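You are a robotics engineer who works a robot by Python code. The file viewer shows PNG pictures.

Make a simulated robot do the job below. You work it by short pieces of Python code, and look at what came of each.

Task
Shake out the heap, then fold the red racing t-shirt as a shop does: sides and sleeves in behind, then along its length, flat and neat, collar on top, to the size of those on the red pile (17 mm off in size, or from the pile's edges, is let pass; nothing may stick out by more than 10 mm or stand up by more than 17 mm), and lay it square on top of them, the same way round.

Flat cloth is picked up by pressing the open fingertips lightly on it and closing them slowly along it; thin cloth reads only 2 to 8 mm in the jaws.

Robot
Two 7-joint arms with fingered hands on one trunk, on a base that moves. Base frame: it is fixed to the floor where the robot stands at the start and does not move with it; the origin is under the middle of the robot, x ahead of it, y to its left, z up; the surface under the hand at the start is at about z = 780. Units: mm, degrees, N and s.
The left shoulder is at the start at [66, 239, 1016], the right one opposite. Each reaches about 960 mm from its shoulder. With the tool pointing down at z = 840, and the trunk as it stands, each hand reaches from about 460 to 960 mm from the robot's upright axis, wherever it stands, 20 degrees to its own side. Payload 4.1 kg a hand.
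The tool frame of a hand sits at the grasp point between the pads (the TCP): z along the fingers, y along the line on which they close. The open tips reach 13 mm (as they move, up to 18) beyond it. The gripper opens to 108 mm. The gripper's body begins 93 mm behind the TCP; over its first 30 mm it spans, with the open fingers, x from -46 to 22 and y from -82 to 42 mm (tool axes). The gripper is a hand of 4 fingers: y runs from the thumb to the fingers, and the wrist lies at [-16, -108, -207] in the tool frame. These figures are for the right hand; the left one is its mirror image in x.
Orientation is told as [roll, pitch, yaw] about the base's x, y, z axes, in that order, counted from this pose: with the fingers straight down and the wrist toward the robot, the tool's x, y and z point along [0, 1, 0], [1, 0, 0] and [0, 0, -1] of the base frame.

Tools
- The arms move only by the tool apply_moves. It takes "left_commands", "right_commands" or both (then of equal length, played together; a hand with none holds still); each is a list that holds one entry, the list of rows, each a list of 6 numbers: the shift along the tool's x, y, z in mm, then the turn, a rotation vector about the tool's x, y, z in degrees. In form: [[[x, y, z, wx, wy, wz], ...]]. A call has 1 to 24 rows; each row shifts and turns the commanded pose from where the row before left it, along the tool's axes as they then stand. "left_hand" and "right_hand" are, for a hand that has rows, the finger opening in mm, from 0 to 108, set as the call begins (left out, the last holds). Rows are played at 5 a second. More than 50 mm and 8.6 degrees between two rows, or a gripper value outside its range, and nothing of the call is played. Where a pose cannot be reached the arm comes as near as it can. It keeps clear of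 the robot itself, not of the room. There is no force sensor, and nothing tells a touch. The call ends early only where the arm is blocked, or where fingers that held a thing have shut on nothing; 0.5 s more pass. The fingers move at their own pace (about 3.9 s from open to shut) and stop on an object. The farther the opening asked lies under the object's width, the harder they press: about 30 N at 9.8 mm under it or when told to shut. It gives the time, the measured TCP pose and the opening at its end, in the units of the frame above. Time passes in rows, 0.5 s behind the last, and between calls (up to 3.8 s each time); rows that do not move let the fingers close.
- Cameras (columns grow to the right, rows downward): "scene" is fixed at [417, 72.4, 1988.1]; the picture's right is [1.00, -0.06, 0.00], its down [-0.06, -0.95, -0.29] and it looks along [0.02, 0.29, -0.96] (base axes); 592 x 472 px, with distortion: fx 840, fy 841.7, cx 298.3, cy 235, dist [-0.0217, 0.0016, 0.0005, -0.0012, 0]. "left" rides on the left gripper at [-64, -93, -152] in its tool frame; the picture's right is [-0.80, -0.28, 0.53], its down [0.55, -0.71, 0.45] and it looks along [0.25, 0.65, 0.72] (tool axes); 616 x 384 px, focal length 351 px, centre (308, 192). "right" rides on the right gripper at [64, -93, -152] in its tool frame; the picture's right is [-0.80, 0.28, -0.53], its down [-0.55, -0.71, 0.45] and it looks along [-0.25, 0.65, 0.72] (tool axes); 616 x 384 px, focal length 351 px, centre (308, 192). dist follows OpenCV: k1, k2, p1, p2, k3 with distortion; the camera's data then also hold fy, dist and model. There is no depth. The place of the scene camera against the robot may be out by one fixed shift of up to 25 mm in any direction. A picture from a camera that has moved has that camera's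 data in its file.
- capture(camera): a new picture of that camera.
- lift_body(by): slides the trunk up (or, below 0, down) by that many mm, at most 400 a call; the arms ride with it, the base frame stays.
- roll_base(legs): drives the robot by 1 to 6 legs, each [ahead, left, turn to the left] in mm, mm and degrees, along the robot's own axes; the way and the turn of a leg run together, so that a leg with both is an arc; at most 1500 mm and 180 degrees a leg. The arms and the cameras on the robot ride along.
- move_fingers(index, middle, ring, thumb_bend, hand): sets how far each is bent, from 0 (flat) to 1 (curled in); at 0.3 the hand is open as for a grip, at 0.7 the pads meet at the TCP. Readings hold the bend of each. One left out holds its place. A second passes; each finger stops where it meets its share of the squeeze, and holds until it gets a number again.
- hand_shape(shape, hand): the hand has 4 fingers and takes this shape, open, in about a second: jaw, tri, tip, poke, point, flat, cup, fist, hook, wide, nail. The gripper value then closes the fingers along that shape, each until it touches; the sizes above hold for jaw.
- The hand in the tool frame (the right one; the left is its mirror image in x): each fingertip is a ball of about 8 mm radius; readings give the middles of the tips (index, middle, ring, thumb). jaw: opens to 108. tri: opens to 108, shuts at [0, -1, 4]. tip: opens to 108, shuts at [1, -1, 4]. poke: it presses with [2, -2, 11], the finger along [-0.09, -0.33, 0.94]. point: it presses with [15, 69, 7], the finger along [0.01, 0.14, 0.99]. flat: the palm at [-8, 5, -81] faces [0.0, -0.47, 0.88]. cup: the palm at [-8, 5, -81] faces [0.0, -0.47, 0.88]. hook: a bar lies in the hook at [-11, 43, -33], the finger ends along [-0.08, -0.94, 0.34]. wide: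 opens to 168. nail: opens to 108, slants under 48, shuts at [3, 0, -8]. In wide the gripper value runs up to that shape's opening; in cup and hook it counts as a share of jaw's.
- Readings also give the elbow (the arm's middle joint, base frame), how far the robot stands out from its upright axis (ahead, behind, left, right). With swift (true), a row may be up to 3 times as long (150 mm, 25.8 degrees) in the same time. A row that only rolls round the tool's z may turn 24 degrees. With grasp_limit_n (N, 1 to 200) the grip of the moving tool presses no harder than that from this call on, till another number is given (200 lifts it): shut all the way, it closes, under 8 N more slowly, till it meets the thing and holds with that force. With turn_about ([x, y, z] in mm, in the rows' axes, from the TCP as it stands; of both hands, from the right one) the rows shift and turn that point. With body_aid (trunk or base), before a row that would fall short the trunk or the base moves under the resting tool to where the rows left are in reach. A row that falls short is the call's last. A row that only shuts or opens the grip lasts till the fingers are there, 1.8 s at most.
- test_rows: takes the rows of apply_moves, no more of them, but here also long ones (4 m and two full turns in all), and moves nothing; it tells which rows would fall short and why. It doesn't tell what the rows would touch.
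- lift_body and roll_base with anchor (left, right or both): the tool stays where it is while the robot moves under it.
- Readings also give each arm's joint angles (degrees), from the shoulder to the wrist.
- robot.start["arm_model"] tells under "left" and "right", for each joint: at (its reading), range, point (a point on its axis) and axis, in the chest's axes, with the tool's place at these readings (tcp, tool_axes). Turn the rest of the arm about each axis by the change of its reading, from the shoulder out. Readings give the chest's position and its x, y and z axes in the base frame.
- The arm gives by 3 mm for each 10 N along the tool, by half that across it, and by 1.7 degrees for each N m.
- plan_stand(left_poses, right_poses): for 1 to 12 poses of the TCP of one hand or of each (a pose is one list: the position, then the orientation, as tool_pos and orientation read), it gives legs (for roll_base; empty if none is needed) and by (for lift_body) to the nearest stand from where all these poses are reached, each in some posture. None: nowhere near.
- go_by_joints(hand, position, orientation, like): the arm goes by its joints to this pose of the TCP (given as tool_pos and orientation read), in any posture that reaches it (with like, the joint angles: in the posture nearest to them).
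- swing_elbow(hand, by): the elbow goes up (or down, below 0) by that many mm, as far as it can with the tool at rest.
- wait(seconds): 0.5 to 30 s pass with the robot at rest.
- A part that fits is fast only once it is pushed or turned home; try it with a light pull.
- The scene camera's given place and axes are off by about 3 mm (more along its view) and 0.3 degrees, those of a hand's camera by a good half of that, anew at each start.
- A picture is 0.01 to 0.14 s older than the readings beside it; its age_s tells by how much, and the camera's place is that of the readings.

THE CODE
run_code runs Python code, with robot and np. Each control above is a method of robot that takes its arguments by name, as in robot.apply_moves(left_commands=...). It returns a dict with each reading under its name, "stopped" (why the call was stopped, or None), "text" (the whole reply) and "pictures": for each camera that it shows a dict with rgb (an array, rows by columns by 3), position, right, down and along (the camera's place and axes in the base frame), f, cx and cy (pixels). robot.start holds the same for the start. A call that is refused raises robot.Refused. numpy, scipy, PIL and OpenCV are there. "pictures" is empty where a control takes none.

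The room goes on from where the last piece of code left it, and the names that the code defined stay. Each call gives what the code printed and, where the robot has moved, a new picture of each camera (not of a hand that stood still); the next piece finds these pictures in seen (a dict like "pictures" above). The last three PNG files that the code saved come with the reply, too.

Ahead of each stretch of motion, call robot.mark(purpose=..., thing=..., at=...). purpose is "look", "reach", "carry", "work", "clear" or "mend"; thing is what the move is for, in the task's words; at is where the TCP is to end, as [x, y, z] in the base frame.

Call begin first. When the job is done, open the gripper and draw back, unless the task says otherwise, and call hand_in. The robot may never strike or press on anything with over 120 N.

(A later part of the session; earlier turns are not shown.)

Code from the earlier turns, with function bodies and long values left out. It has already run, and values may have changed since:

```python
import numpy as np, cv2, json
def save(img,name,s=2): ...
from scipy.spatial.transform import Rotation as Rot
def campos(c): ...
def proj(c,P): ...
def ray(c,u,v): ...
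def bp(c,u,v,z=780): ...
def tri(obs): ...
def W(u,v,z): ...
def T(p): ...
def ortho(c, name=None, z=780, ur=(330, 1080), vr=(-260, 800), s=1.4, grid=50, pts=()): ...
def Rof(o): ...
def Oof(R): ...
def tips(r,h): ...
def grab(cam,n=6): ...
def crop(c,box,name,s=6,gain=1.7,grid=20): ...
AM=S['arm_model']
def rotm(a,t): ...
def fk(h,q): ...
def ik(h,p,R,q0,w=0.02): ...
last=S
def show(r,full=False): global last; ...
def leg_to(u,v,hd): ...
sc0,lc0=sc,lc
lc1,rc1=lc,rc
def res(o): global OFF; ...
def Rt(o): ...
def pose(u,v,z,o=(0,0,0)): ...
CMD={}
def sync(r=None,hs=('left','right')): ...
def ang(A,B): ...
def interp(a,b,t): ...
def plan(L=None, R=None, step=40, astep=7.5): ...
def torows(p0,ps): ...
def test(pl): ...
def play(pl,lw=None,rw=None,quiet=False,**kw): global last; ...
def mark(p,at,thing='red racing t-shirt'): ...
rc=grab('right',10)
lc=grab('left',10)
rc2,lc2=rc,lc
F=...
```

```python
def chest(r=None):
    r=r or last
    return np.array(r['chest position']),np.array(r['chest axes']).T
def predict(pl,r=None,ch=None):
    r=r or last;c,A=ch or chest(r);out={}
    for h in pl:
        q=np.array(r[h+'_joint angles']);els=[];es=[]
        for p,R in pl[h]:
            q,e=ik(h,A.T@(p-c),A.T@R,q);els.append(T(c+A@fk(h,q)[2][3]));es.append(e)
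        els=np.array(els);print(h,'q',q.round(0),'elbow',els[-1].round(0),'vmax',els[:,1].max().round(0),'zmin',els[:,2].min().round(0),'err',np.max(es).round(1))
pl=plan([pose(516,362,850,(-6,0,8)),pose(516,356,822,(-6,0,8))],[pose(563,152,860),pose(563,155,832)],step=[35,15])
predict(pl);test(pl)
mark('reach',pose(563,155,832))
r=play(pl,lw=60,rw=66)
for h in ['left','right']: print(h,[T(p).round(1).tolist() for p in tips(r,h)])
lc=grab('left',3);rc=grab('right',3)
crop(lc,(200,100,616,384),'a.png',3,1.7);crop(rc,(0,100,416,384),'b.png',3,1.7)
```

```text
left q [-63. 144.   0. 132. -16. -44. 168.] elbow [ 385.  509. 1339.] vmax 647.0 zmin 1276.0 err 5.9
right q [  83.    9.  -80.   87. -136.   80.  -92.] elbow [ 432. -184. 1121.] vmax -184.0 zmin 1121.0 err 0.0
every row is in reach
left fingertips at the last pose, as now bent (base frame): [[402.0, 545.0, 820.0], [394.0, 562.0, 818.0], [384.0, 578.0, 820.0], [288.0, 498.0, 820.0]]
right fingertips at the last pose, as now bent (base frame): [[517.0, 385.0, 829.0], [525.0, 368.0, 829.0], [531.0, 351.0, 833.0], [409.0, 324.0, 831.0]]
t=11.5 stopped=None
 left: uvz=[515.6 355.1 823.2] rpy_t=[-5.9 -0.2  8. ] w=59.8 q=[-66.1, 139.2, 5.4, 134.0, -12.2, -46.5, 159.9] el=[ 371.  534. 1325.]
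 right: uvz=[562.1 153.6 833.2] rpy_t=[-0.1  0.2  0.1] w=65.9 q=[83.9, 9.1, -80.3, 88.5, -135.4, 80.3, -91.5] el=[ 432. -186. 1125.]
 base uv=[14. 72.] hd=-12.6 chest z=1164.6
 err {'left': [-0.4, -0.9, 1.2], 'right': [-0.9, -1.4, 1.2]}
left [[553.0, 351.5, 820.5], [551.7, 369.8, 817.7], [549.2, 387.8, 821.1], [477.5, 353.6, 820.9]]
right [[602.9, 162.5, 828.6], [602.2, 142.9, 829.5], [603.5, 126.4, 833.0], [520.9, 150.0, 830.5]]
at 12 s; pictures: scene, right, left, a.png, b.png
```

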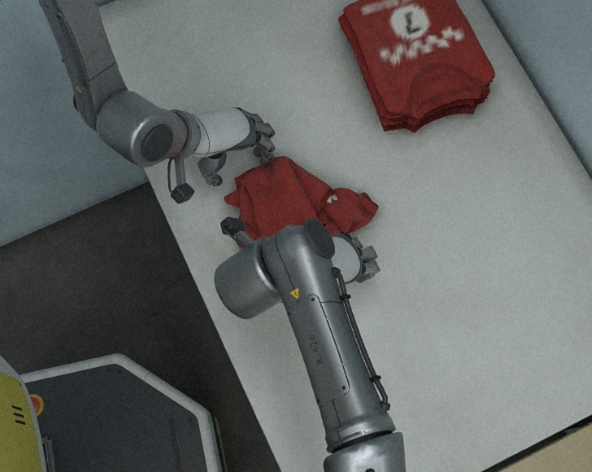

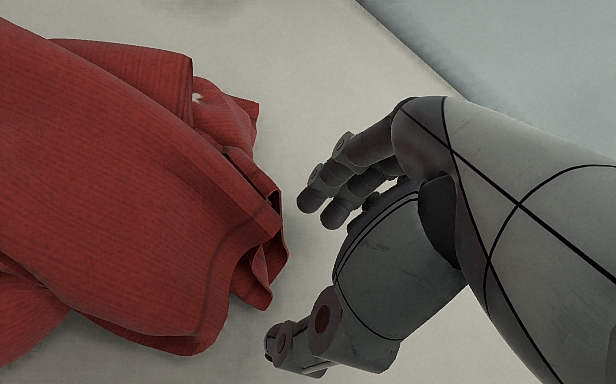

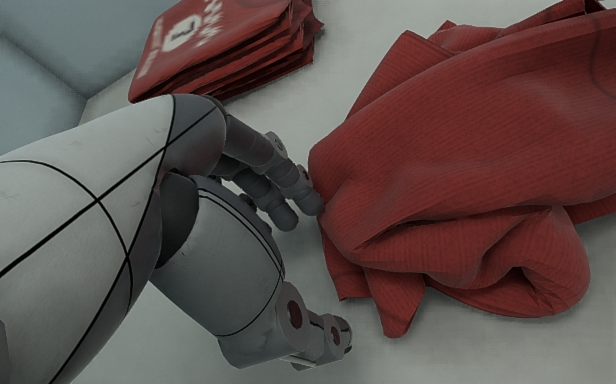

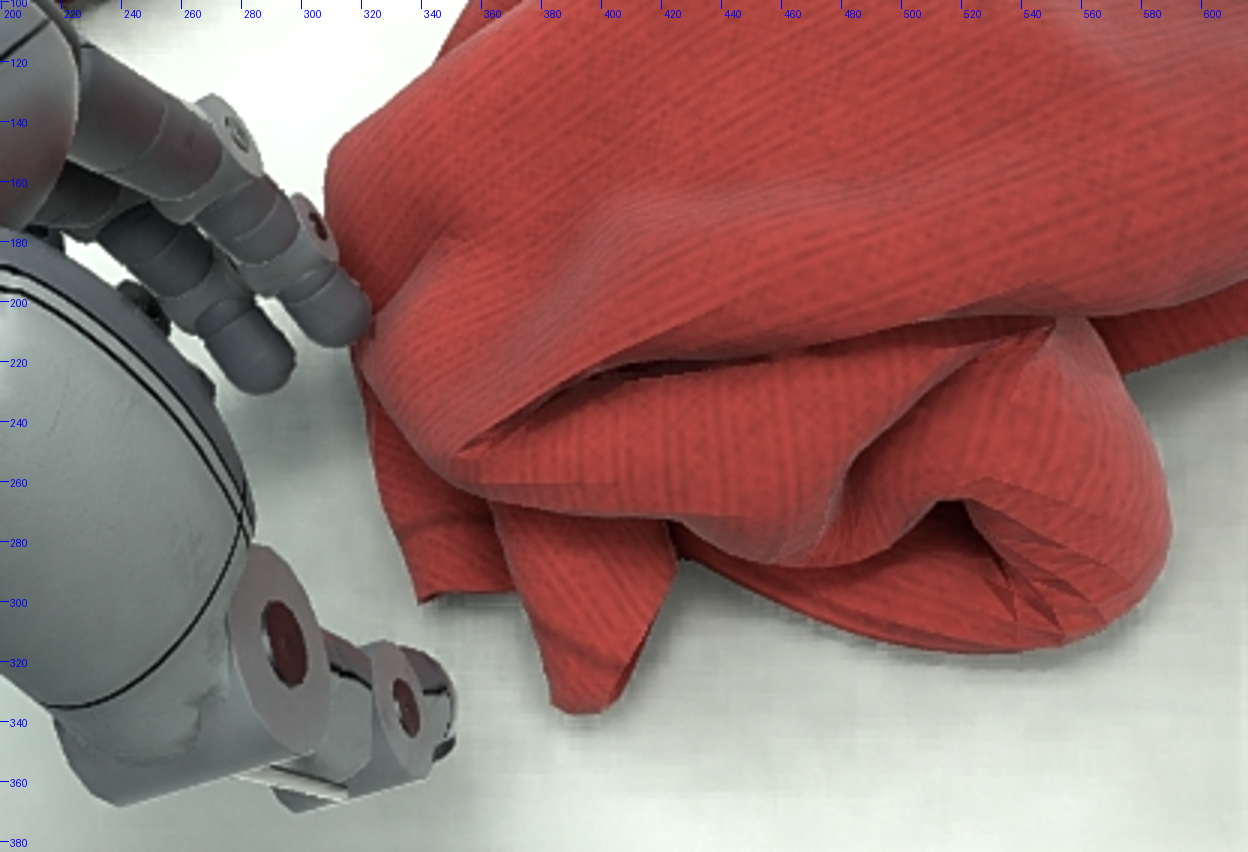

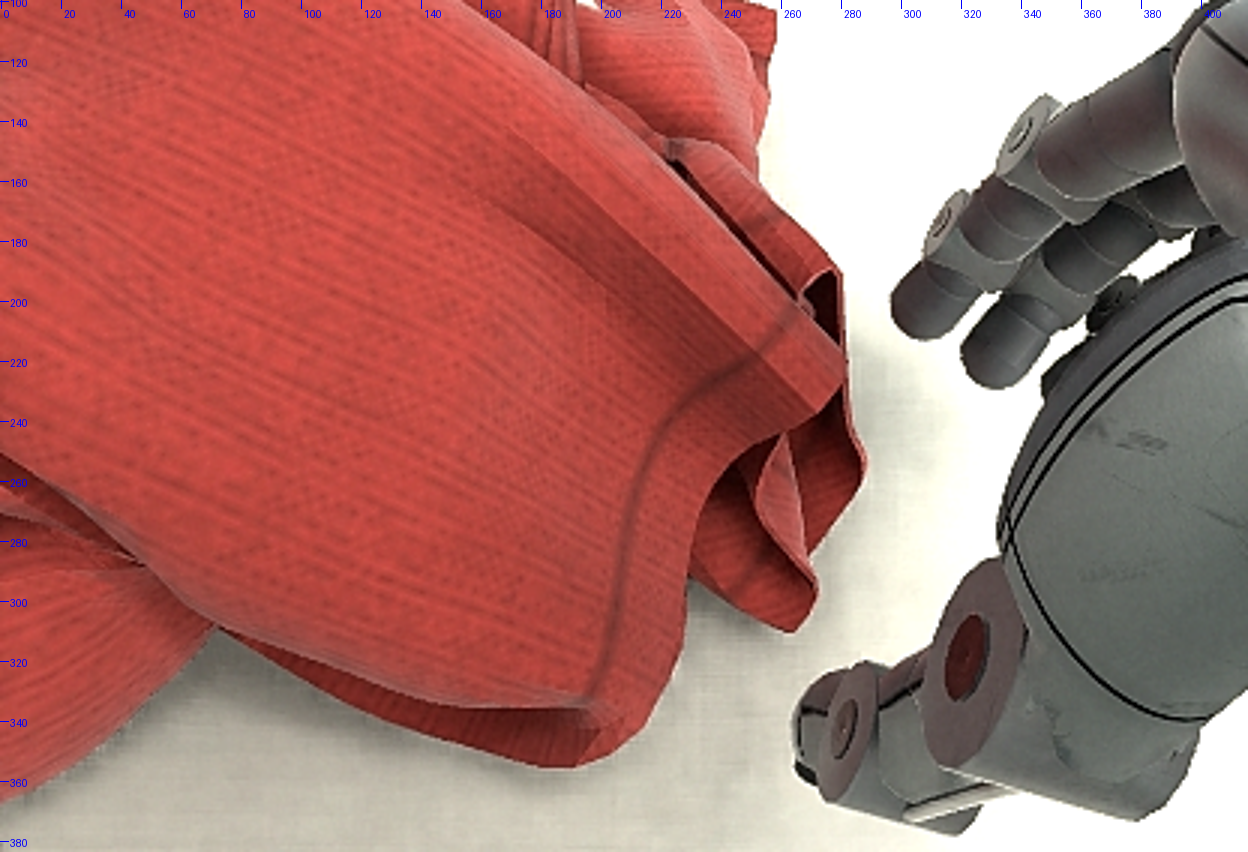

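```python
def manifold(h,p,R,q,ch=None,n=40,st=8):
    c,A=ch or chest();out=[]
    lo,hi=np.array(AM[h]['range']).T
    for sg in (1,-1):
        qq,e=ik(h,A.T@(p-c),A.T@R,np.array(q));prev=None;seq=[]
        for i in range(n):
            P,Q,pts,ax=fk(h,qq);J=np.vstack([np.cross(ax,P-pts).T,ax.T*300]);nv=np.linalg.svd(J)[2][-1]
            if prev is None: nv=nv*sg*np.sign(nv[2]+1e-9)
            elif nv@prev<0: nv=-nv
            prev=nv;q2,e=ik(h,A.T@(p-c),A.T@R,qq+st*nv)
            if e>2 or np.linalg.norm(q2-qq)<1: break
            qq=q2;seq.append((qq,T(c+A@fk(h,qq)[2][3]),np.min(np.minimum(qq-lo,hi-qq))))
        out=out+seq if sg==1 else seq[::-1]+out
    return out
for q,e,m in manifold('left',*CMD['left'],last['left_joint angles'],st=16): print(q.round(0),e.round(0),m.round(0))
print()
for q,e,m in manifold('right',*CMD['right'],last['right_joint angles'],st=16): print(q.round(0),e.round(0),m.round(0))
```

```text
[ 141.  -20. -144.   83.  -74.   13.  -68.] [ 313.   77. 1332.] 3.0
[ 139.  -18. -141.   83.  -80.   16.  -65.] [ 322.   65. 1334.] 5.0
[ 134.  -13. -135.   83.  -89.   24.  -63.] [ 346.   34. 1334.] 10.0
[ 128.   -8. -128.   83.  -97.   33.  -64.] [ 372.   -4. 1327.] 15.0
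[ 121.   -3. -121.   83. -104.   41.  -67.] [ 395.  -43. 1310.] 20.0
[ 114.    1. -113.   84. -110.   50.  -70.] [ 414.  -81. 1285.] 24.0
[ 107.    5. -105.   85. -116.   58.  -75.] [ 428. -116. 1251.] 28.0
[  99.    7.  -97.   86. -123.   66.  -80.] [ 436. -145. 1212.] 30.0
[  91.    8.  -89.   86. -129.   73.  -86.] [ 437. -168. 1169.] 31.0
[  76.    8.  -72.   88. -143.   86.  -99.] [ 422. -192. 1076.] 21.0
[  69.    6.  -65.   90. -150.   91. -106.] [ 406. -192. 1031.] 14.0
[  61.    4.  -57.   91. -158.   95. -114.] [ 385. -186.  988.] 6.0
[  59.    2.  -54.   92. -161.   96. -117.] [ 376. -181.  972.] 3.0
at 12 s; pictures: none, as the robot has not moved
```

```python
def postures(h,p,R,ch=None,n=60,seed=0):
    c,A=ch or chest();lo,hi=np.array(AM[h]['range']).T;rng=np.random.default_rng(seed);out=[]
    for i in range(n):
        q,e=ik(h,A.T@(p-c),A.T@R,rng.uniform(lo,hi),w=0.005)
        if e<1.5: out.append((q,T(c+A@fk(h,q)[2][3]),np.min(np.minimum(q-lo,hi-q))))
    return sorted(out,key=lambda x:(x[0][5]>0,x[1][2]))
for q,e,m in postures('left',*CMD['left'],n=70): print(q.round(0),e.round(0),m.round(0))
```

```text
[   1.    3.   16.  141.    4. -105.   10.] [177. 311. 784.] 3.0
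[  -2.    9.   12.  141.    7. -103.   17.] [166. 351. 787.] 3.0
[  -2.    9.   12.  141.    7. -103.   17.] [166. 351. 787.] 3.0
[   7.   -6.   24.  140.   -1. -107.   -2.] [201. 250. 788.] 4.0
[  15.  -13.   33.  139.   -7. -108.  -14.] [230. 191. 806.] 5.0
[  25.  -20.   45.  138.  -12. -107.  -27.] [266. 138. 836.] 3.0
[ 77. -20. 108. 135. -30. -94. -76.] [ 422.   44. 1042.] 3.0
[ 77. -20. 108. 135. -30. -94. -76.] [ 422.   44. 1042.] 3.0
[ 77. -20. 108. 135. -30. -94. -76.] [ 422.   44. 1042.] 3.0
[ 77. -20. 108. 135. -30. -94. -76.] [ 422.   44. 1042.] 3.0
[  58.   97. -112.  141.   -1.  -54.  124.] [ 306.  632. 1226.] 3.0
[  58.   97. -112.  141.   -1.  -54.  124.] [ 306.  632. 1226.] 3.0
[  58.   97. -112.  141.   -1.  -54.  124.] [ 306.  632. 1226.] 3.0
[  58.   97. -112.  141.   -1.  -54.  124.] [ 306.  632. 1226.] 3.0
[  58.   97. -112.  141.   -1.  -54.  124.] [ 306.  632. 1227.] 3.0
[  58.   97. -112.  141.   -1.  -54.  124.] [ 306.  632. 1227.] 3.0
[  58.   97. -112.  141.   -1.  -54.  124.] [ 306.  632. 1227.] 3.0
[  59.   97. -112.  141.   -1.  -54.  124.] [ 306.  632. 1227.] 3.0
[  59.   97. -112.  141.   -1.  -54.  124.] [ 306.  632. 1227.] 3.0
[  59.   97. -112.  141.   -1.  -54.  124.] [ 306.  632. 1227.] 3.0
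[  59.   97. -112.  141.   -1.  -54.  124.] [ 306.  632. 1227.] 3.0
[  59.   97. -112.  141.   -1.  -54.  124.] [ 306.  632. 1227.] 3.0
[  59.   97. -112.  141.   -1.  -54.  124.] [ 306.  632. 1227.] 3.0
[  59.   97. -112.  141.   -1.  -54.  124.] [ 306.  632. 1227.] 3.0
[  59.   97. -113.  141.   -1.  -54.  124.] [ 306.  632. 1227.] 3.0
[ 102.    6.  142.  132.  -37.  -77. -111.] [ 506.  133. 1228.] 5.0
[  69.   96. -125.  140.   -3.  -53.  128.] [ 315.  626. 1238.] 4.0
[ 104.    9.  144.  132.  -37.  -75. -115.] [ 510.  146. 1242.] 3.0
[ 104.   10.  144.  132.  -37.  -75. -115.] [ 510.  149. 1245.] 3.0
[ 104.   10.  144.  132.  -37.  -75. -115.] [ 510.  149. 1245.] 3.0
[  78.   95. -135.  140.   -5.  -53.  131.] [ 325.  619. 1249.] 4.0
[  86.   94. -144.  139.   -7.  -52.  135.] [ 335.  611. 1260.] 3.0
[  86.   94. -144.  139.   -7.  -52.  135.] [ 335.  611. 1260.] 3.0
[  -9.   69.    1.  131. -139.   72. -119.] [ 201.  644. 1029.] 13.0
[  17.   93.  -38.  133. -142.   58.  -92.] [ 277.  648. 1177.] 11.0
[  18.   93.  -40.  133. -142.   58.  -91.] [ 279.  648. 1180.] 11.0
[  24.   94.  -46.  133. -143.   57.  -89.] [ 285.  645. 1189.] 11.0
[  29.   95.  -53.  134. -144.   56.  -87.] [ 291.  642. 1198.] 10.0
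[  40.   96.  -65.  134. -145.   55.  -83.] [ 301.  636. 1213.] 10.0
[  67.   96.  -97.  135. -150.   53.  -75.] [ 325.  620. 1245.] 9.0
[  77.   95. -108.  135. -152.   52.  -72.] [ 335.  612. 1256.] 9.0
[  78.   95. -109.  135. -152.   52.  -71.] [ 337.  611. 1258.] 9.0
[ 101.   87. -137.  135. -159.   50.  -57.] [ 375.  573. 1298.] 5.0
[ 103.   85. -140.  136. -160.   50.  -54.] [ 382.  566. 1304.] 4.0
[ 105.   84. -143.  136. -161.   50.  -51.] [ 389.  557. 1310.] 3.0
at 12 s; pictures: none, as the robot has not moved
```

```python
oL=(-6,0,8)
pl=plan([pose(514,368,818,oL),pose(513,364,803,oL),pose(513,354,800,oL),pose(513,353,793,oL)],
        [pose(563,156,822),pose(563,156,808),pose(563,157,800),pose(563,157,793)],step=14)
test(pl)
mark('reach',pose(513,353,793))
r=play(pl,lw=54,rw=60)
for h in ['left','right']: print(h,[T(p).round(1).tolist() for p in tips(r,h)],r[h+'_bend'])
lc=grab('left',3);rc=grab('right',3)
crop(lc,(200,100,616,384),'a.png',2.5,1.7);crop(rc,(0,100,416,384),'b.png',2.5,1.7)
```

```text
left hand would fall short: row 3, 4, 5 (row 3: joint 1, 2, 7 at its end (1 is at the shoulder); short by 5.0 mm and 0.0 degrees; another posture of the arm reaches the last pose; with body_aid the robot looks for a place from which the rows are in reach)
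left fingertips at the last pose, as now bent (base frame): [[380.0, 529.0, 791.0], [371.0, 546.0, 789.0], [362.0, 561.0, 791.0], [308.0, 503.0, 791.0]]
right fingertips at the last pose, as now bent (base frame): [[497.0, 379.0, 790.0], [503.0, 361.0, 790.0], [511.0, 346.0, 794.0], [426.0, 337.0, 791.0]]
t=12.6 stopped=None
 left: uvz=[512.6 364.2 809. ] rpy_t=[-6.  -0.2  8. ] w=54.0 q=[-66.5, 145.7, -0.1, 131.2, -20.0, -46.7, 172.4] el=[ 396.  502. 1330.]
 right: uvz=[561.7 154.8 808.8] rpy_t=[-0.1  0.2  0.1] w=60.5 q=[82.1, 8.0, -82.0, 87.0, -137.4, 78.8, -90.9] el=[ 430. -183. 1111.]
 base uv=[14. 72.] hd=-12.6 chest z=1164.9
 err {'left': [-0.4, 11.2, 16.0], 'right': [-1.3, -2.2, 15.8]}
left [[547.7, 359.2, 806.1], [546.1, 378.4, 803.6], [543.6, 395.6, 806.0], [477.9, 362.7, 806.3]] [0.5, 0.5, 0.5, 0.51]
right [[599.8, 162.7, 805.3], [599.8, 144.5, 804.3], [599.3, 127.4, 808.5], [523.9, 150.1, 806.0]] [0.47, 0.48, 0.48, 0.48]
at 13 s; pictures: scene, right, left, a.png, b.png
```

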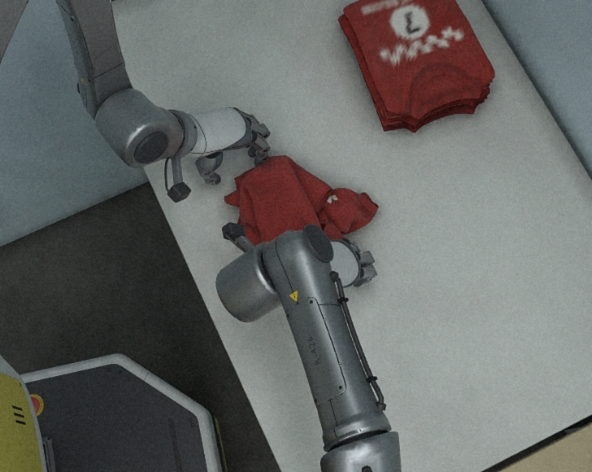

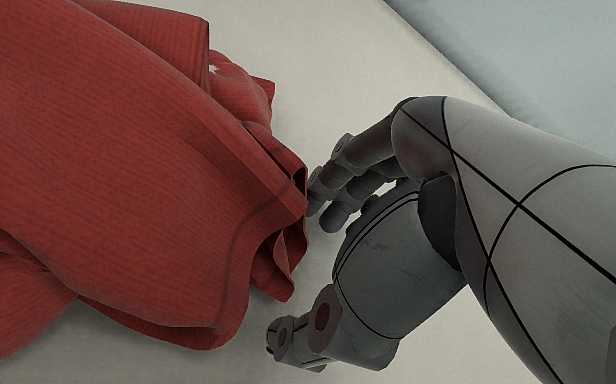

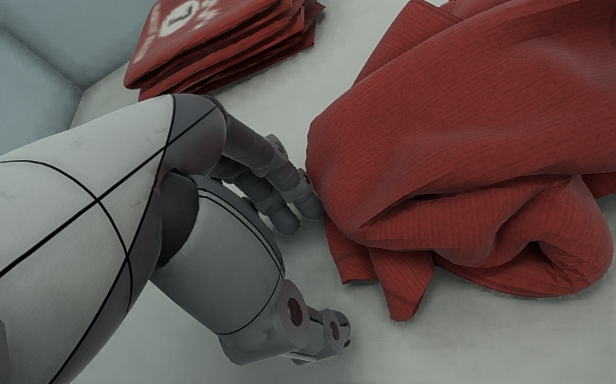

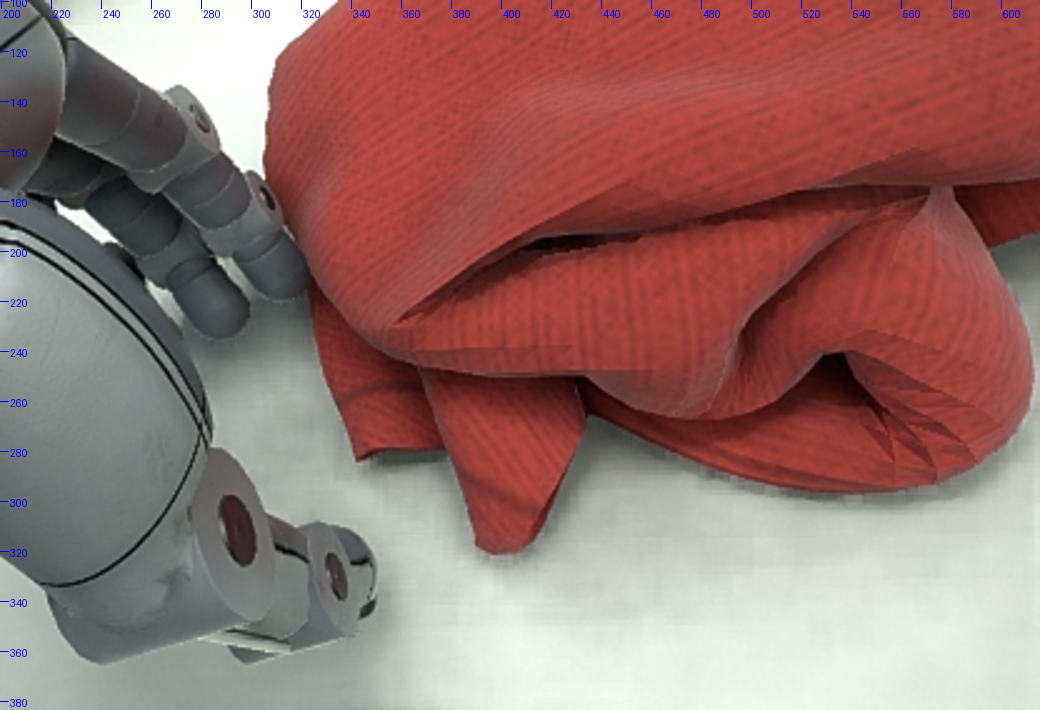

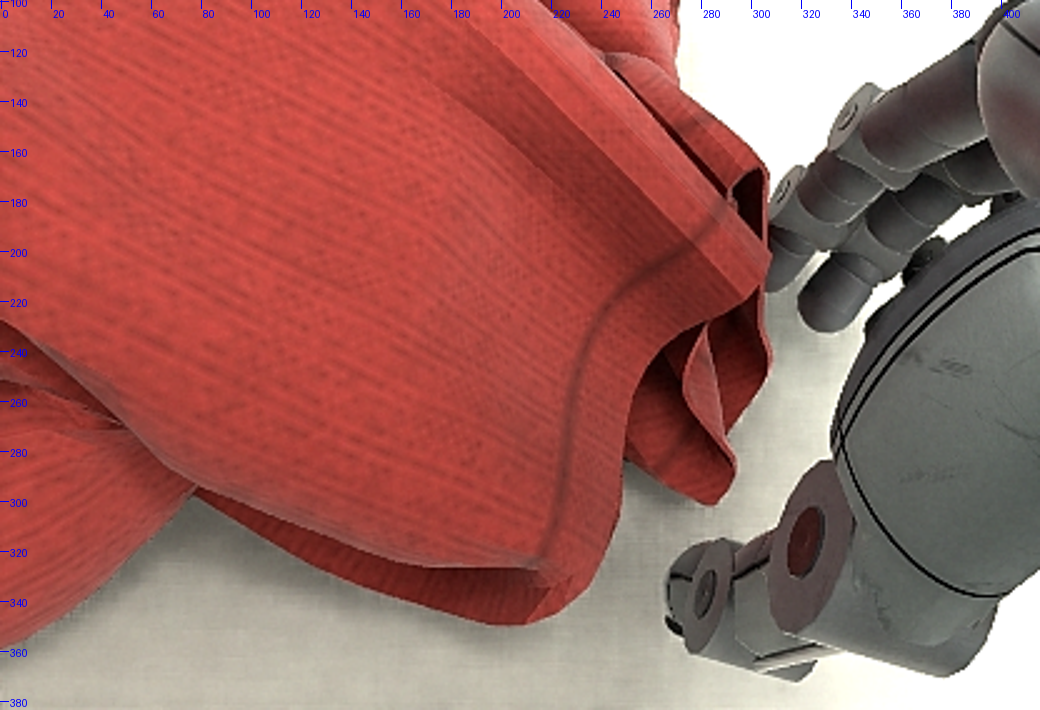

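```python
sync()
def chest_at(u,v,hd,z):
    a=np.radians(hd+22);A=Rot.from_euler('z',a).as_matrix()
    return W(u,v,z)+A@np.array([2,3,0.]),A
def base_now():
    b=last['robot x, y, heading'];t=T([b[0],b[1],0]);return np.array([t[0],t[1],b[2]-22,last['chest position'][2]])
def ikm(h,p,R,q0):
    lo,hi=np.array(AM[h]['range']).T
    AM[h]['range']=np.c_[lo-3,hi+3]
    try: return ik(h,p,R,q0)
    finally: AM[h]['range']=np.c_[lo,hi]
def sim(h,steps,q=None,p0=None,b0=None,verbose=True):
    # steps: list of (pose or None, base or None)
    q=np.array(q if q is not None else last[h+'_joint angles'],float);p0=p0 or CMD[h];b0=base_now() if b0 is None else np.array(b0,float)
    lo,hi=np.array(AM[h]['range']).T;res=[]
    for p1,b1 in steps:
        p1=p1 or p0;b1=b0 if b1 is None else np.array(b1,float)
        k=int(max(1,np.linalg.norm(p1[0]-p0[0])/35,ang(p0[1],p1[1])/7,np.abs(b1-b0).max()/25,abs(b1[2]-b0[2])/4));E=[];vs=[];mg=[]
        for j in range(k):
            t=(j+1)/k;p,R=interp(p0,p1,t);c,A=chest_at(*(b0+(b1-b0)*t))
            q,e=ikm(h,A.T@(p-c),A.T@R,q);E.append(e);el=T(c+A@fk(h,q)[2][3]);vs.append(el[1]);mg.append(np.min(np.minimum(q-lo,hi-q)))
        p0,b0=p1,b1;res.append((max(E),max(vs),min(mg)))
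        if verbose: print(' ',h[0],T(p1[0]).round(0),'q',q.round(0),'el',el.round(0),'vmax',round(max(vs)),'marg',round(min(mg)),'err',round(max(E),1))
    return q,res
for b in [(14,72,-12.6,1100),(-50,72,0,1165),(-60,40,0,1120),(-100,100,0,1165),(-60,0,10,1165)]:
    print(b)
    sim('left',[(None,b),(pose(513,353,793,oL),None),(pose(620,340,1000,(0,-15,0)),None),(pose(660,310,1280,(0,-45,-10)),None)])
    sim('right',[(None,b),(pose(563,157,793),None),(pose(640,0,1000,(0,-15,0)),None),(pose(660,-150,1280,(0,-45,10)),None)])
```

```text
(14, 72, -12.6, 1100)
  l [513. 364. 809.] q [-47. 144. -12. 137. -18. -39. 170.] el [ 354.  503. 1325.] vmax 506 marg 1 err 0.0
  l [513. 353. 793.] q [-53. 146.  -7. 136. -17. -42. 171.] el [ 374.  493. 1311.] vmax 493 marg 1 err 0.0
  l [ 620.  340. 1000.] q [-13. 147. -17. 135.   8. -28. 142.] el [ 256.  488. 1406.] vmax 488 marg 0 err 0.0
  l [ 660.  310. 1280.] q [ 18. 145. -20. 125.   5. -19. 138.] el [ 149.  521. 1408.] vmax 521 marg 0 err 0.0
  r [562. 155. 809.] q [  87.   10.  -78.   89. -132.   82.  -93.] el [ 434. -187. 1083.] vmax -184 marg 29 err 0.0
  r [563. 157. 793.] q [  86.    9.  -79.   88. -133.   81.  -93.] el [ 433. -184. 1073.] vmax -184 marg 31 err 0.0
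  r [ 640.   -0. 1000.] q [  95.   37.  -70.  102. -128.   78. -104.] el [ 392. -336. 1197.] vmax -207 marg 31 err 0.0
  r [ 660. -150. 1280.] q [ 100.   66.  -57.  103. -123.   52. -126.] el [ 256. -466. 1265.] vmax -355 marg 35 err 0.0
(-50, 72, 0, 1165)
  l [513. 364. 809.] q [-66. 147.  21. 121.  -0. -28. 149.] el [ 242.  559. 1337.] vmax 559 marg 0 err 60.4
  l [513. 353. 793.] q [-66. 147.  21. 122.  -0. -28. 150.] el [ 242.  559. 1337.] vmax 559 marg 0 err 78.0
  l [ 620.  340. 1000.] q [-64. 147.  43. 115.  25. -37. 116.] el [ 245.  548. 1350.] vmax 558 marg 0 err 59.0
  l [ 660.  310. 1280.] q [-51. 137.  54. 110.  14. -32. 114.] el [ 181.  577. 1383.] vmax 577 marg 2 err 0.0
  r [562. 155. 809.] q [  79.   21.  -82.   85. -136.   76.  -92.] el [ 419. -177. 1118.] vmax -177 marg 27 err 0.0
  r [563. 157. 793.] q [  78.   20.  -82.   84. -137.   75.  -92.] el [ 417. -173. 1108.] vmax -173 marg 27 err 0.0
  r [ 640.   -0. 1000.] q [  89.   49.  -77.  102. -134.   73.  -99.] el [ 382. -328. 1238.] vmax -197 marg 27 err 0.0
  r [ 660. -150. 1280.] q [  97.   80.  -68.  107. -131.   46. -117.] el [ 235. -463. 1319.] vmax -348 marg 29 err 0.0
(-60, 40, 0, 1120)
  l [513. 364. 809.] q [-66. 147.  22. 118.   4. -26. 145.] el [ 233.  527. 1293.] vmax 527 marg 0 err 16.0
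  l [513. 353. 793.] q [-66. 147.  22. 119.   3. -26. 146.] el [ 233.  527. 1293.] vmax 527 marg 0 err 33.1
  l [ 620.  340. 1000.] q [-52. 147.  31. 113.  29. -28. 115.] el [ 210.  507. 1346.] vmax 525 marg 0 err 15.4
  l [ 660.  310. 1280.] q [-40. 138.  44. 105.  18. -22. 113.] el [ 151.  537. 1363.] vmax 537 marg 2 err 0.0
  r [562. 155. 809.] q [  83.   18.  -78.   81. -132.   78.  -95.] el [ 412. -182. 1095.] vmax -182 marg 29 err 0.0
  r [563. 157. 793.] q [  82.   17.  -79.   80. -133.   77.  -95.] el [ 411. -179. 1085.] vmax -179 marg 31 err 0.0
  r [ 640.   -0. 1000.] q [  92.   45.  -73.   97. -130.   76. -103.] el [ 382. -332. 1208.] vmax -202 marg 31 err 0.0
  r [ 660. -150. 1280.] q [  99.   75.  -63.  101. -127.   52. -123.] el [ 255. -471. 1282.] vmax -352 marg 33 err 0.0
(-100, 100, 0, 1165)
  l [513. 364. 809.] q [-66. 147.  26. 119.   9. -26. 141.] el [ 194.  585. 1339.] vmax 585 marg 0 err 92.1
  l [513. 353. 793.] q [-66. 147.  26. 120.   8. -26. 142.] el [ 194.  585. 1339.] vmax 585 marg 0 err 109.2
  l [ 620.  340. 1000.] q [-66. 147.  47. 111.  29. -33. 111.] el [ 197.  577. 1346.] vmax 584 marg 0 err 92.7
  l [ 660.  310. 1280.] q [-61. 145.  65. 101.  17. -32. 109.] el [ 179.  578. 1368.] vmax 578 marg 0 err 27.8
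  r [562. 155. 809.] q [  79.   24.  -81.   79. -134.   70.  -99.] el [ 368. -166. 1120.] vmax -166 marg 28 err 0.0
  r [563. 157. 793.] q [  78.   23.  -82.   77. -135.   69.  -99.] el [ 367. -162. 1110.] vmax -162 marg 29 err 0.0
  r [ 640.   -0. 1000.] q [  87.   50.  -76.   93. -132.   65. -107.] el [ 330. -307. 1231.] vmax -185 marg 29 err 0.0
  r [ 660. -150. 1280.] q [  95.   78.  -68.   96. -127.   39. -126.] el [ 201. -429. 1309.] vmax -326 marg 31 err 0.0
(-60, 0, 10, 1165)
  l [513. 364. 809.] q [-66. 147.  26. 115.   2. -19. 140.] el [ 145.  529. 1339.] vmax 529 marg 0 err 98.0
  l [513. 353. 793.] q [-66. 147.  26. 116.   1. -19. 141.] el [ 145.  529. 1339.] vmax 529 marg 0 err 114.0
  l [ 620.  340. 1000.] q [-66. 147.  47. 109.  24. -24. 109.] el [ 150.  521. 1346.] vmax 528 marg 0 err 98.1
  l [ 660.  310. 1280.] q [-66. 145.  69.  96.  12. -20. 110.] el [ 142.  521. 1355.] vmax 521 marg 0 err 36.0
  r [562. 155. 809.] q [  78.   23.  -81.   83. -135.   79.  -88.] el [ 446. -179. 1117.] vmax -179 marg 27 err 0.0
  r [563. 157. 793.] q [  77.   22.  -81.   81. -137.   78.  -88.] el [ 444. -175. 1108.] vmax -175 marg 27 err 0.0
  r [ 640.   -0. 1000.] q [  88.   52.  -77.  103. -134.   79.  -94.] el [ 428. -338. 1241.] vmax -199 marg 27 err 0.0
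  r [ 660. -150. 1280.] q [  98.   86.  -68.  114. -134.   57. -111.] el [ 287. -498. 1325.] vmax -359 marg 28 err 0.0
at 13 s; pictures: none, as the robot has not moved
```

```python
for h in AM: AM[h]['range0']=np.array([[-66.0,170.0],[-23.0,147.0],[-147.0,147.0],[2.0,144.0],[-164.0,164.0],[-115.0,115.0],[-172.0,172.0]])
for h in AM: AM[h]['range']=AM[h]['range0']+[-3,3]
def ikm(h,p,R,q0): return ik(h,p,R,q0)
def mar(q): lo,hi=AM['left']['range0'].T;return np.min(np.minimum(q-lo,hi-q))
def sim(h,steps,q=None,p0=None,b0=None,verbose=True):
    q=np.array(q if q is not None else last[h+'_joint angles'],float);p0=p0 or CMD[h];b0=base_now() if b0 is None else np.array(b0,float);res=[]
    for p1,b1 in steps:
        p1=p1 or p0;b1=b0 if b1 is None else np.array(b1,float)
        k=int(max(1,np.linalg.norm(p1[0]-p0[0])/35,ang(p0[1],p1[1])/7,np.abs(b1-b0).max()/25,abs(b1[2]-b0[2])/4));E=[];vs=[];mg=[];zs=[]
        for j in range(k):
            t=(j+1)/k;p,R=interp(p0,p1,t);c,A=chest_at(*(b0+(b1-b0)*t))
            q,e=ik(h,A.T@(p-c),A.T@R,q);E.append(e);el=T(c+A@fk(h,q)[2][3]);vs.append(el[1]);zs.append(el[2]);mg.append(mar(q))
        p0,b0=p1,b1;res.append((max(E),max(vs),min(mg)))
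        if verbose: print(' ',h[0],T(p1[0]).round(0),'q',q.round(0),'el',el.round(0),'vmax',round(max(vs)),'marg',round(min(mg)),'err',round(max(E),1))
    return q,res
M=manifold('left',*CMD['left'],np.array(last['left_joint angles'])+[1,-1,0,0,0,0,-1],st=12)
for q,e,m in M: print(q.round(0),e.round(0),mar(q).round(0))
```

```text
at 13 s; pictures: none, as the robot has not moved
```

```python
for p1,b in [(None,(14,72,-12.6,1060)),(None,(-40,20,0,1030)),(pose(540,375,900,oL),None),(pose(560,385,950,oL),None),(pose(513,364,900,oL),(-50,30,0,1080))]:
    print('---',b)
    q,_=sim('left',[(p1,b)])
    pp=p1 or CMD['left'];ch=chest_at(*(b if b else base_now()))
    M=manifold('left',*pp,q,ch=ch,st=10,n=50)
    for q,e,m in M[::max(1,len(M)//8)]+M[-1:]: print(q.round(0),e.round(0),mar(q).round(0))
```

```text
--- (14, 72, -12.6, 1060)
  l [513. 364. 809.] q [-34. 146. -21. 140. -16. -34. 169.] el [ 323.  495. 1322.] vmax 506 marg 1 err 0.0
[-35. 147. -21. 139. -18. -34. 172.] [ 326.  487. 1325.] 0.0
[-33. 142. -20. 141. -11. -35. 162.] [ 314.  515. 1312.] 3.0
[-32. 138. -19. 142.  -6. -36. 154.] [ 305.  534. 1301.] 2.0
[-32. 134. -18. 143.  -1. -37. 147.] [ 295.  553. 1288.] 1.0
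[-31. 130. -16. 144.   4. -39. 140.] [ 285.  572. 1272.] 0.0
[-31. 130. -16. 144.   4. -40. 139.] [ 284.  574. 1270.] 0.0
[-31. 130. -16. 144.   4. -40. 139.] [ 284.  574. 1270.] 0.0
--- (-40, 20, 0, 1030)
  l [513. 364. 809.] q [-44. 147.   6. 124.   7. -19. 145.] el [ 209.  491. 1273.] vmax 500 marg 0 err 0.0
[-45. 145.   9. 125.  13. -21. 138.] [ 204.  502. 1265.] 2.0
[-47. 143.  12. 126.  19. -23. 132.] [ 199.  513. 1256.] 4.0
[-49. 140.  16. 127.  24. -26. 125.] [ 194.  525. 1246.] 7.0
[-52. 137.  21. 127.  28. -28. 119.] [ 189.  537. 1234.] 10.0
[-55. 135.  26. 128.  32. -31. 114.] [ 183.  549. 1221.] 11.0
[-60. 133.  32. 128.  35. -34. 109.] [ 179.  559. 1208.] 6.0
[-65. 131.  39. 128.  37. -36. 105.] [ 174.  568. 1194.] 1.0
[-66. 130.  40. 128.  37. -37. 104.] [ 173.  570. 1191.] 0.0
[-66. 130.  40. 128.  37. -37. 104.] [ 173.  570. 1191.] 0.0
--- None
  l [540. 375. 900.] q [-39. 145. -16. 133. -17. -31. 170.] el [ 337.  498. 1412.] vmax 505 marg 2 err 0.0
[-40. 146. -16. 133. -18. -31. 172.] [ 339.  494. 1414.] 0.0
[-39. 141. -15. 134. -11. -32. 163.] [ 328.  517. 1403.] 6.0
[-39. 138. -13. 136.  -6. -33. 155.] [ 320.  535. 1393.] 8.0
[-39. 134. -11. 137.  -1. -34. 148.] [ 310.  552. 1381.] 7.0
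[-39. 130.  -9. 138.   4. -36. 141.] [ 301.  569. 1367.] 6.0
[-40. 127.  -6. 138.   8. -38. 134.] [ 292.  585. 1351.] 6.0
[-42. 123.  -1. 139.  13. -40. 128.] [ 283.  600. 1335.] 5.0
[-46. 120.   4. 139.  16. -43. 123.] [ 275.  611. 1320.] 5.0
[-51. 118.  11. 140.  18. -44. 119.] [ 269.  618. 1308.] 4.0
[-57. 116.  18. 139.  19. -45. 117.] [ 266.  623. 1300.] 5.0
[-64. 115.  25. 139.  20. -46. 115.] [ 263.  626. 1294.] 2.0
[-66. 115.  28. 139.  20. -46. 115.] [ 262.  627. 1292.] 0.0
[-66. 115.  28. 139.  20. -46. 115.] [ 262.  627. 1292.] 0.0
--- None
  l [560. 385. 950.] q [-27. 147. -23. 131. -15. -20. 170.] el [ 302.  490. 1446.] vmax 507 marg 0 err 0.0
[-27. 147. -23. 131. -16. -20. 171.] [ 303.  488. 1447.] 0.0
[-25. 142. -22. 134.  -3. -23. 155.] [ 291.  516. 1433.] 5.0
[-23. 137. -21. 137.   9. -26. 141.] [ 279.  543. 1415.] 7.0
[-20. 130. -19. 139.  20. -32. 127.] [ 266.  573. 1389.] 5.0
[-16. 122. -17. 141.  29. -38. 114.] [ 252.  605. 1352.] 3.0
[ -8. 114. -20. 142.  36. -45. 104.] [ 242.  630. 1311.] 2.0
[  6. 112. -32. 143.  37. -48. 101.] [ 239.  637. 1297.] 1.0
[ 20. 111. -47. 144.  37. -49. 100.] [ 238.  639. 1293.] 0.0
[ 25. 111. -52. 144.  36. -49. 100.] [ 238.  639. 1292.] 0.0
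--- (-50, 30, 0, 1080)
  l [513. 364. 900.] q [-38. 147.   7. 126.  26. -19. 130.] el [ 182.  494. 1342.] vmax 497 marg 0 err 0.0
[-39. 145.  10. 127.  32. -21. 123.] [ 178.  506. 1333.] 2.0
[-41. 142.  14. 128.  37. -25. 117.] [ 174.  520. 1322.] 5.0
[-43. 139.  19. 128.  41. -28. 111.] [ 170.  533. 1309.] 8.0
[-47. 136.  25. 129.  44. -31. 106.] [ 166.  547. 1295.] 11.0
[-51. 134.  31. 129.  47. -35. 102.] [ 163.  559. 1280.] 13.0
[-56. 132.  38. 129.  49. -38.  99.] [ 160.  569. 1266.] 10.0
[-62. 130.  45. 129.  50. -40.  96.] [ 158.  578. 1252.] 4.0
[-66. 129.  50. 129.  50. -42.  94.] [ 157.  583. 1243.] 0.0
[-66. 129.  50. 129.  50. -42.  94.] [ 157.  583. 1243.] 0.0
at 13 s; pictures: none, as the robot has not moved
```

```python
B1=(-40,10,0,1165)
pa=pose(520,375,900,oL)
ps=postures('left',*pa,ch=chest_at(*B1),n=80)
seen_=[]
for q,e,m in ps:
    if mar(q)>12 and not any(np.abs(q-s).max()<15 for s in seen_): seen_.append(q);print(q.round(0),e.round(0),mar(q).round(0))
```

```text
[ 15.  41.  -4. 129.  33. -97.  40.] [156. 492. 894.] 15.0
[ 14.  56. -13. 130.  39. -86.  53.] [141. 557. 962.] 14.0
[ 29.  82. -44. 131.  41. -61.  76.] [ 146.  616. 1129.] 13.0
[ 42.  88. -63. 131.  39. -54.  83.] [ 156.  616. 1179.] 13.0
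[105.  -8. 126. 114. -52. -75. -85.] [ 400.   88. 1227.] 15.0
[ 63.  91. -89. 131.  35. -47.  92.] [ 169.  608. 1227.] 13.0
[  80.   91. -110.  130.   31.  -43.   98.] [ 180.  598. 1259.] 14.0
[  93.   90. -126.  129.   26.  -39.  105.] [ 190.  588. 1284.] 15.0
[  16.   52.    5.  114. -133.   87. -150.] [151. 548. 954.] 22.0
[  23.   74.  -19.  113. -122.   68. -133.] [ 150.  607. 1084.] 31.0
[  32.   82.  -34.  113. -119.   59. -127.] [ 158.  614. 1142.] 31.0
[  67.   90.  -79.  114. -118.   45. -115.] [ 181.  602. 1237.] 30.0
[  95.   88. -114.  113. -120.   36. -106.] [ 204.  578. 1296.] 31.0
[ 107.   84. -129.  113. -123.   32.  -99.] [ 219.  560. 1325.] 18.0
at 13 s; pictures: none, as the robot has not moved
```

```python
B2=(20,110,-25,1165)
seq=[(pose(513,353,793,oL),None),(pose(620,330,1000,(0,-15,0)),None),(pose(640,260,1280,(0,-45,-10)),None),
 (pose(880,-40,1230,(0,-45,-45)),B2),(pose(880,200,800,(0,0,-45)),None),(pose(600,200,800,(0,0,-30)),None),(pose(420,200,800,(0,0,-30)),None),(pose(700,280,800,(0,0,-60)),None),(pose(700,-150,800,(0,0,-60)),None)]
qa,_=sim('left',[(pose(500,370,950,oL),None),(None,B1)])
for q in ([29,82,-44,131,41,-61,76],[14,56,-13,130,39,-86,53],[23,74,-19,113,-122,68,-133],[16,52,5,114,-133,87,-150]):
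    print(q);sim('left',seq,q=q,p0=pa,b0=B1)
    c,A=chest_at(*B1);tr=[fk('left',qa+(np.array(q)-qa)*t) for t in np.linspace(0,1,9)]
    print('  tcp',[T(c+A@x[0]).round(0).tolist() for x in tr]);print('  elv',[T(c+A@x[2][3])[1].round(0) for x in tr])
```

```text
l [500. 370. 950.] q [-21. 147. -31. 143. -17. -28. 168.] el [ 281.  492. 1457.] vmax 507 marg 0 err 0.0
  l [500. 370. 950.] q [-40. 147.  -0. 123.  -1. -16. 153.] el [ 196.  479. 1419.] vmax 486 marg 0 err 0.0
[29, 82, -44, 131, 41, -61, 76]
  l [513. 353. 793.] q [ 22.  71. -50. 124.  25. -59.  78.] el [ 147.  597. 1046.] vmax 612 marg 15 err 0.0
  l [ 620.  330. 1000.] q [ 44.  73. -46. 124.  35. -66.  67.] el [ 223.  584. 1118.] vmax 597 marg 17 err 0.0
  l [ 640.  260. 1280.] q [ 61.  73. -35. 126.  32. -62.  65.] el [ 262.  565. 1184.] vmax 585 marg 16 err 0.0
  l [ 880.  -40. 1230.] q [ 67.  58. -45.  94.  38. -37.  46.] el [ 569.  392. 1156.] vmax 556 marg 19 err 0.0
  l [880. 200. 800.] q [ 52.  65. -65.  78.  79. -37.   6.] el [ 533.  462. 1099.] vmax 479 marg 47 err 0.0
  l [600. 200. 800.] q [ 18.  77. -52. 135.  20. -59.  72.] el [ 419.  588. 1071.] vmax 588 marg 9 err 0.0
  l [420. 200. 800.] q [  71.   74. -147.  144.  -31.  -67.  132.] el [ 521.  497. 1179.] vmax 599 marg 0 err 39.7
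  l [700. 280. 800.] q [  65.   89. -110.   98.  -22.   11.  104.] el [ 467.  560. 1216.] vmax 563 marg 0 err 15.8
  l [ 700. -150.  800.] q [  97.   32. -138.   79.    2.   -4.  130.] el [ 568.  182. 1237.] vmax 538 marg 9 err 0.0
  tcp [[500.0, 370.0, 950.0], [517.0, 425.0, 992.0], [520.0, 472.0, 1016.0], [517.0, 506.0, 1021.0], [512.0, 522.0, 1008.0], [512.0, 515.0, 983.0], [515.0, 485.0, 952.0], [520.0, 434.0, 924.0], [522.0, 368.0, 903.0]]
  elv [np.float64(479.0), np.float64(516.0), np.float64(550.0), np.float64(580.0), np.float64(604.0), np.float64(621.0), np.float64(629.0), np.float64(627.0), np.float64(615.0)]
[14, 56, -13, 130, 39, -86, 53]
  l [513. 353. 793.] q [  8.  48. -21. 124.  25. -76.  52.] el [108. 526. 910.] vmax 548 marg 16 err 0.0
  l [ 620.  330. 1000.] q [ 32.  52. -20. 123.  31. -83.  47.] el [237. 526. 989.] vmax 531 marg 18 err 0.0
  l [ 640.  260. 1280.] q [ 54.  52. -14. 125.  31. -78.  44.] el [ 321.  500. 1082.] vmax 526 marg 16 err 0.0
  l [ 880.  -40. 1230.] q [ 60.  44. -22.  93.  38. -51.  26.] el [ 569.  334. 1082.] vmax 488 marg 20 err 0.0
  l [880. 200. 800.] q [ 38.  53. -32.  77.  65. -55.  -3.] el [ 509.  444. 1010.] vmax 451 marg 47 err 0.0
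  l [600. 200. 800.] q [  2.  55. -25. 135.  25. -74.  46.] el [351. 559. 939.] vmax 559 marg 9 err 0.0
  l [420. 200. 800.] q [-13. -23.  -2. 144. -14. -97. -25.] el [ 83. 180. 815.] vmax 565 marg 0 err 54.9
  l [700. 280. 800.] q [  23.   10.   36.  109.   32. -113.  -47.] el [381. 291. 833.] vmax 291 marg 0 err 37.8
  l [ 700. -150.  800.] q [ 42. -14.   7.  79.   3. -83. -23.] el [366.  80. 898.] vmax 270 marg 4 err 0.0
  tcp [[500.0, 370.0, 950.0], [528.0, 422.0, 998.0], [537.0, 475.0, 1028.0], [533.0, 517.0, 1036.0], [525.0, 542.0, 1021.0], [518.0, 541.0, 989.0], [515.0, 511.0, 951.0], [516.0, 455.0, 918.0], [516.0, 377.0, 899.0]]
  elv [np.float64(479.0), np.float64(531.0), np.float64(574.0), np.float64(607.0), np.float64(627.0), np.float64(634.0), np.float64(625.0), np.float64(599.0), np.float64(559.0)]
[23, 74, -19, 113, -122, 68, -133]
  l [513. 353. 793.] q [  18.   66.  -25.  111. -136.   62. -131.] el [ 144.  588. 1020.] vmax 602 marg 28 err 0.0
  l [ 620.  330. 1000.] q [  40.   67.  -22.  108. -131.   70. -140.] el [ 232.  573. 1088.] vmax 588 marg 29 err 0.0
  l [ 640.  260. 1280.] q [  59.   67.  -13.  111. -131.   66. -143.] el [ 281.  551. 1163.] vmax 573 marg 29 err 0.0
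  l [ 880.  -40. 1230.] q [  67.   55.  -29.   75. -115.   38. -172.] el [ 572.  380. 1154.] vmax 541 marg 0 err 0.0
  l [880. 200. 800.] q [  69.   69.  -96.   70.  -90.   21. -172.] el [ 548.  450. 1172.] vmax 464 marg 0 err 61.9
  l [600. 200. 800.] q [  52.   85.  -76.  124. -141.   47. -110.] el [ 479.  551. 1181.] vmax 551 marg 0 err 37.3
  l [420. 200. 800.] q [ -19.   35.    5.  144. -146.   83. -163.] el [194. 538. 866.] vmax 559 marg 0 err 28.3
  l [700. 280. 800.] q [ 102.   75. -147.   96. -155.  -12. -104.] el [ 524.  455. 1304.] vmax 622 marg 0 err 1.2
  l [ 700. -150.  800.] q [ 109.   16. -147.   71. -144.   -4.  -63.] el [ 512.   77. 1280.] vmax 435 marg 0 err 0.0
  tcp [[500.0, 370.0, 950.0], [484.0, 386.0, 977.0], [480.0, 404.0, 998.0], [485.0, 409.0, 1012.0], [489.0, 396.0, 1015.0], [485.0, 373.0, 999.0], [481.0, 357.0, 965.0], [489.0, 356.0, 924.0], [516.0, 370.0, 896.0]]
  elv [np.float64(479.0), np.float64(520.0), np.float64(557.0), np.float64(588.0), np.float64(611.0), np.float64(626.0), np.float64(631.0), np.float64(625.0), np.float64(606.0)]
[16, 52, 5, 114, -133, 87, -150]
  l [513. 353. 793.] q [   8.   46.   -1.  111. -142.   76. -151.] el [114. 521. 906.] vmax 540 marg 21 err 0.0
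  l [ 620.  330. 1000.] q [  33.   49.   -1.  109. -140.   84. -156.] el [244. 519. 987.] vmax 525 marg 16 err 0.0
  l [ 640.  260. 1280.] q [  55.   49.    5.  111. -138.   79. -158.] el [ 328.  492. 1084.] vmax 519 marg 14 err 0.0
  l [ 880.  -40. 1230.] q [  67.   55.  -29.   75. -115.   38. -172.] el [ 572.  380. 1154.] vmax 480 marg 0 err 0.0
  l [880. 200. 800.] q [  69.   69.  -96.   70.  -90.   21. -172.] el [ 548.  450. 1172.] vmax 464 marg 0 err 61.9
  l [600. 200. 800.] q [  52.   85.  -76.  124. -141.   47. -110.] el [ 479.  551. 1181.] vmax 551 marg 0 err 37.3
  l [420. 200. 800.] q [ -19.   35.    5.  144. -146.   83. -163.] el [194. 538. 866.] vmax 559 marg 0 err 28.3
  l [700. 280. 800.] q [ 102.   75. -147.   96. -155.  -12. -104.] el [ 524.  455. 1304.] vmax 622 marg 0 err 1.2
  l [ 700. -150.  800.] q [ 109.   16. -147.   71. -144.   -4.  -63.] el [ 512.   77. 1280.] vmax 435 marg 0 err 0.0
  tcp [[500.0, 370.0, 950.0], [481.0, 369.0, 980.0], [477.0, 378.0, 1005.0], [481.0, 377.0, 1025.0], [482.0, 365.0, 1031.0], [479.0, 351.0, 1014.0], [483.0, 347.0, 976.0], [499.0, 357.0, 933.0], [523.0, 373.0, 904.0]]
  elv [np.float64(479.0), np.float64(532.0), np.float64(576.0), np.float64(609.0), np.float64(629.0), np.float64(633.0), np.float64(621.0), np.float64(593.0), np.float64(547.0)]
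at 13 s; pictures: none, as the robot has not moved
```

```python
def go(pl,force=False,**kw):
    n=len(next(iter(pl.values())));idx=np.unique(np.linspace(0,n-1,min(n,24)).round().astype(int))
    t=robot.test_rows(**{h+'_commands':[torows(CMD[h],[pl[h][i] for i in idx])] for h in pl})
    if 'every row is in reach' not in t['text'] and not force:
        print('NOT PLAYED:',t['text']);raise RuntimeError('short')
    return play(pl,**kw)
mark('mend',pose(512,374,880))
go(plan([pose(512,374,880,oL)],step=30))
mark('mend',pose(385,412,880))
r=robot.roll_base(legs=[leg_to(-40,10,0)],anchor='right');show(r);sync()
c,A=chest();pa=pose(514,372,860,oL)
qt,e=ik('left',A.T@(pa[0]-c),A.T@pa[1],np.array([18,62,-25,128,34,-76,60]));print(qt.round(0),e)
qa=np.array(r['left_joint angles']);tr=[fk('left',qa+(qt-qa)*t) for t in np.linspace(0,1,9)]
print('  tcp',[T(c+A@x[0]).round(0).tolist() for x in tr]);print('  elv',[float(T(c+A@x[2][3])[1].round(0)) for x in tr])
```

```text
t=13.7 stopped=None
 left: uvz=[512.7 373.4 879.3] rpy_t=[-5.9  0.1  8. ] w=54.0 q=[-42.1, 134.3, -12.2, 139.5, -7.9, -39.3, 152.4] el=[ 316.  554. 1371.]
 right: uvz=[562.6 154.6 808.6] rpy_t=[0.  0.2 0.1] w=60.5 q=[82.1, 8.1, -81.9, 86.9, -137.3, 78.7, -91.1] el=[ 430. -183. 1111.]
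 base uv=[14. 72.] hd=-12.6 chest z=1164.3
 err {'left': [0.7, -0.6, -0.7]}
t=16.2 stopped=None
 left: uvz=[380.7 413.5 879.6] rpy_t=[-6.   0.2 20.6] w=54.0 q=[-41.6, 134.2, -12.6, 139.5, -7.9, -38.9, 152.3] el=[ 147.  547. 1372.]
 right: uvz=[562.6 155.2 809. ] rpy_t=[ 0.   0.1 -0. ] w=60.5 q=[81.0, 13.1, -80.4, 79.3, -136.0, 78.1, -91.0] el=[ 427. -182. 1113.]
 base uv=[-42.  11.] hd=0.2 chest z=1163.9
[ 13.  63. -23. 129.  36. -75.  61.] 0.0007444431892027999
  tcp [[379.0, 411.0, 883.0], [409.0, 448.0, 906.0], [429.0, 480.0, 920.0], [442.0, 502.0, 923.0], [453.0, 510.0, 916.0], [465.0, 502.0, 901.0], [480.0, 476.0, 883.0], [497.0, 432.0, 868.0], [514.0, 372.0, 860.0]]
  elv [547.0, 577.0, 602.0, 621.0, 632.0, 634.0, 627.0, 610.0, 582.0]
at 16 s; pictures: scene, left
```

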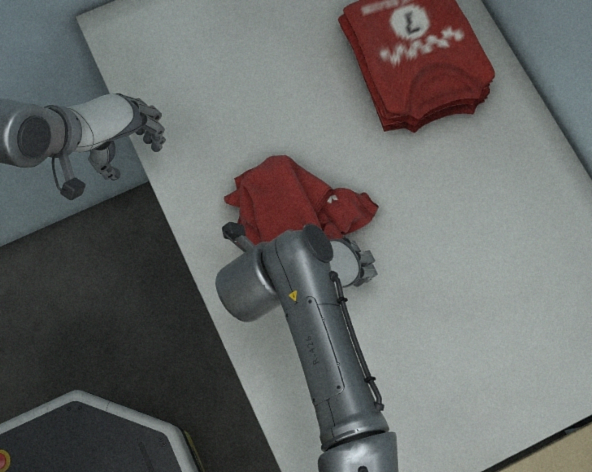

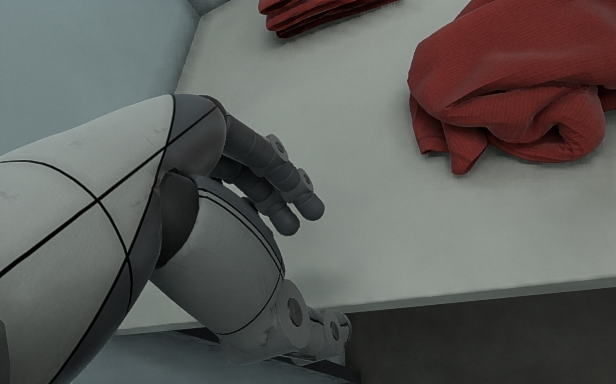

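```python
mark('reach',pa)
r=robot.go_by_joints(hand='left',position=[float(x) for x in pa[0]],orientation=[float(x) for x in Oof(pa[1])],like=[float(x) for x in qt]);show(r);sync()
lc=grab('left',3)
print(T(bp(lc,0,0)))
crop(lc,(200,100,616,384),'a.png',2.5,1.7)
print(proj(lc,[W(506.4,358.2,788.6),W(479.6,336.3,784.2)]))
```

```text
t=19.6 stopped=None
 left: uvz=[514.6 372.4 860.2] rpy_t=[-6.2  0.   8.1] w=54.0 q=[13.1, 62.8, -22.6, 129.5, 35.8, -75.3, 60.5] el=[123. 581. 992.]
 right: uvz=[562.5 154.7 809.3] rpy_t=[0. 0. 0.] w=60.5 q=[81.0, 13.2, -80.4, 79.4, -136.1, 78.1, -90.9] el=[ 426. -183. 1113.]
 base uv=[-42.  11.] hd=0.2 chest z=1163.7
[4081.52889138 2839.14940059  780.        ]
[[382.59660934 306.65721309]
 [432.00283145 340.65888106]]
at 20 s; pictures: scene, left, a.png
```

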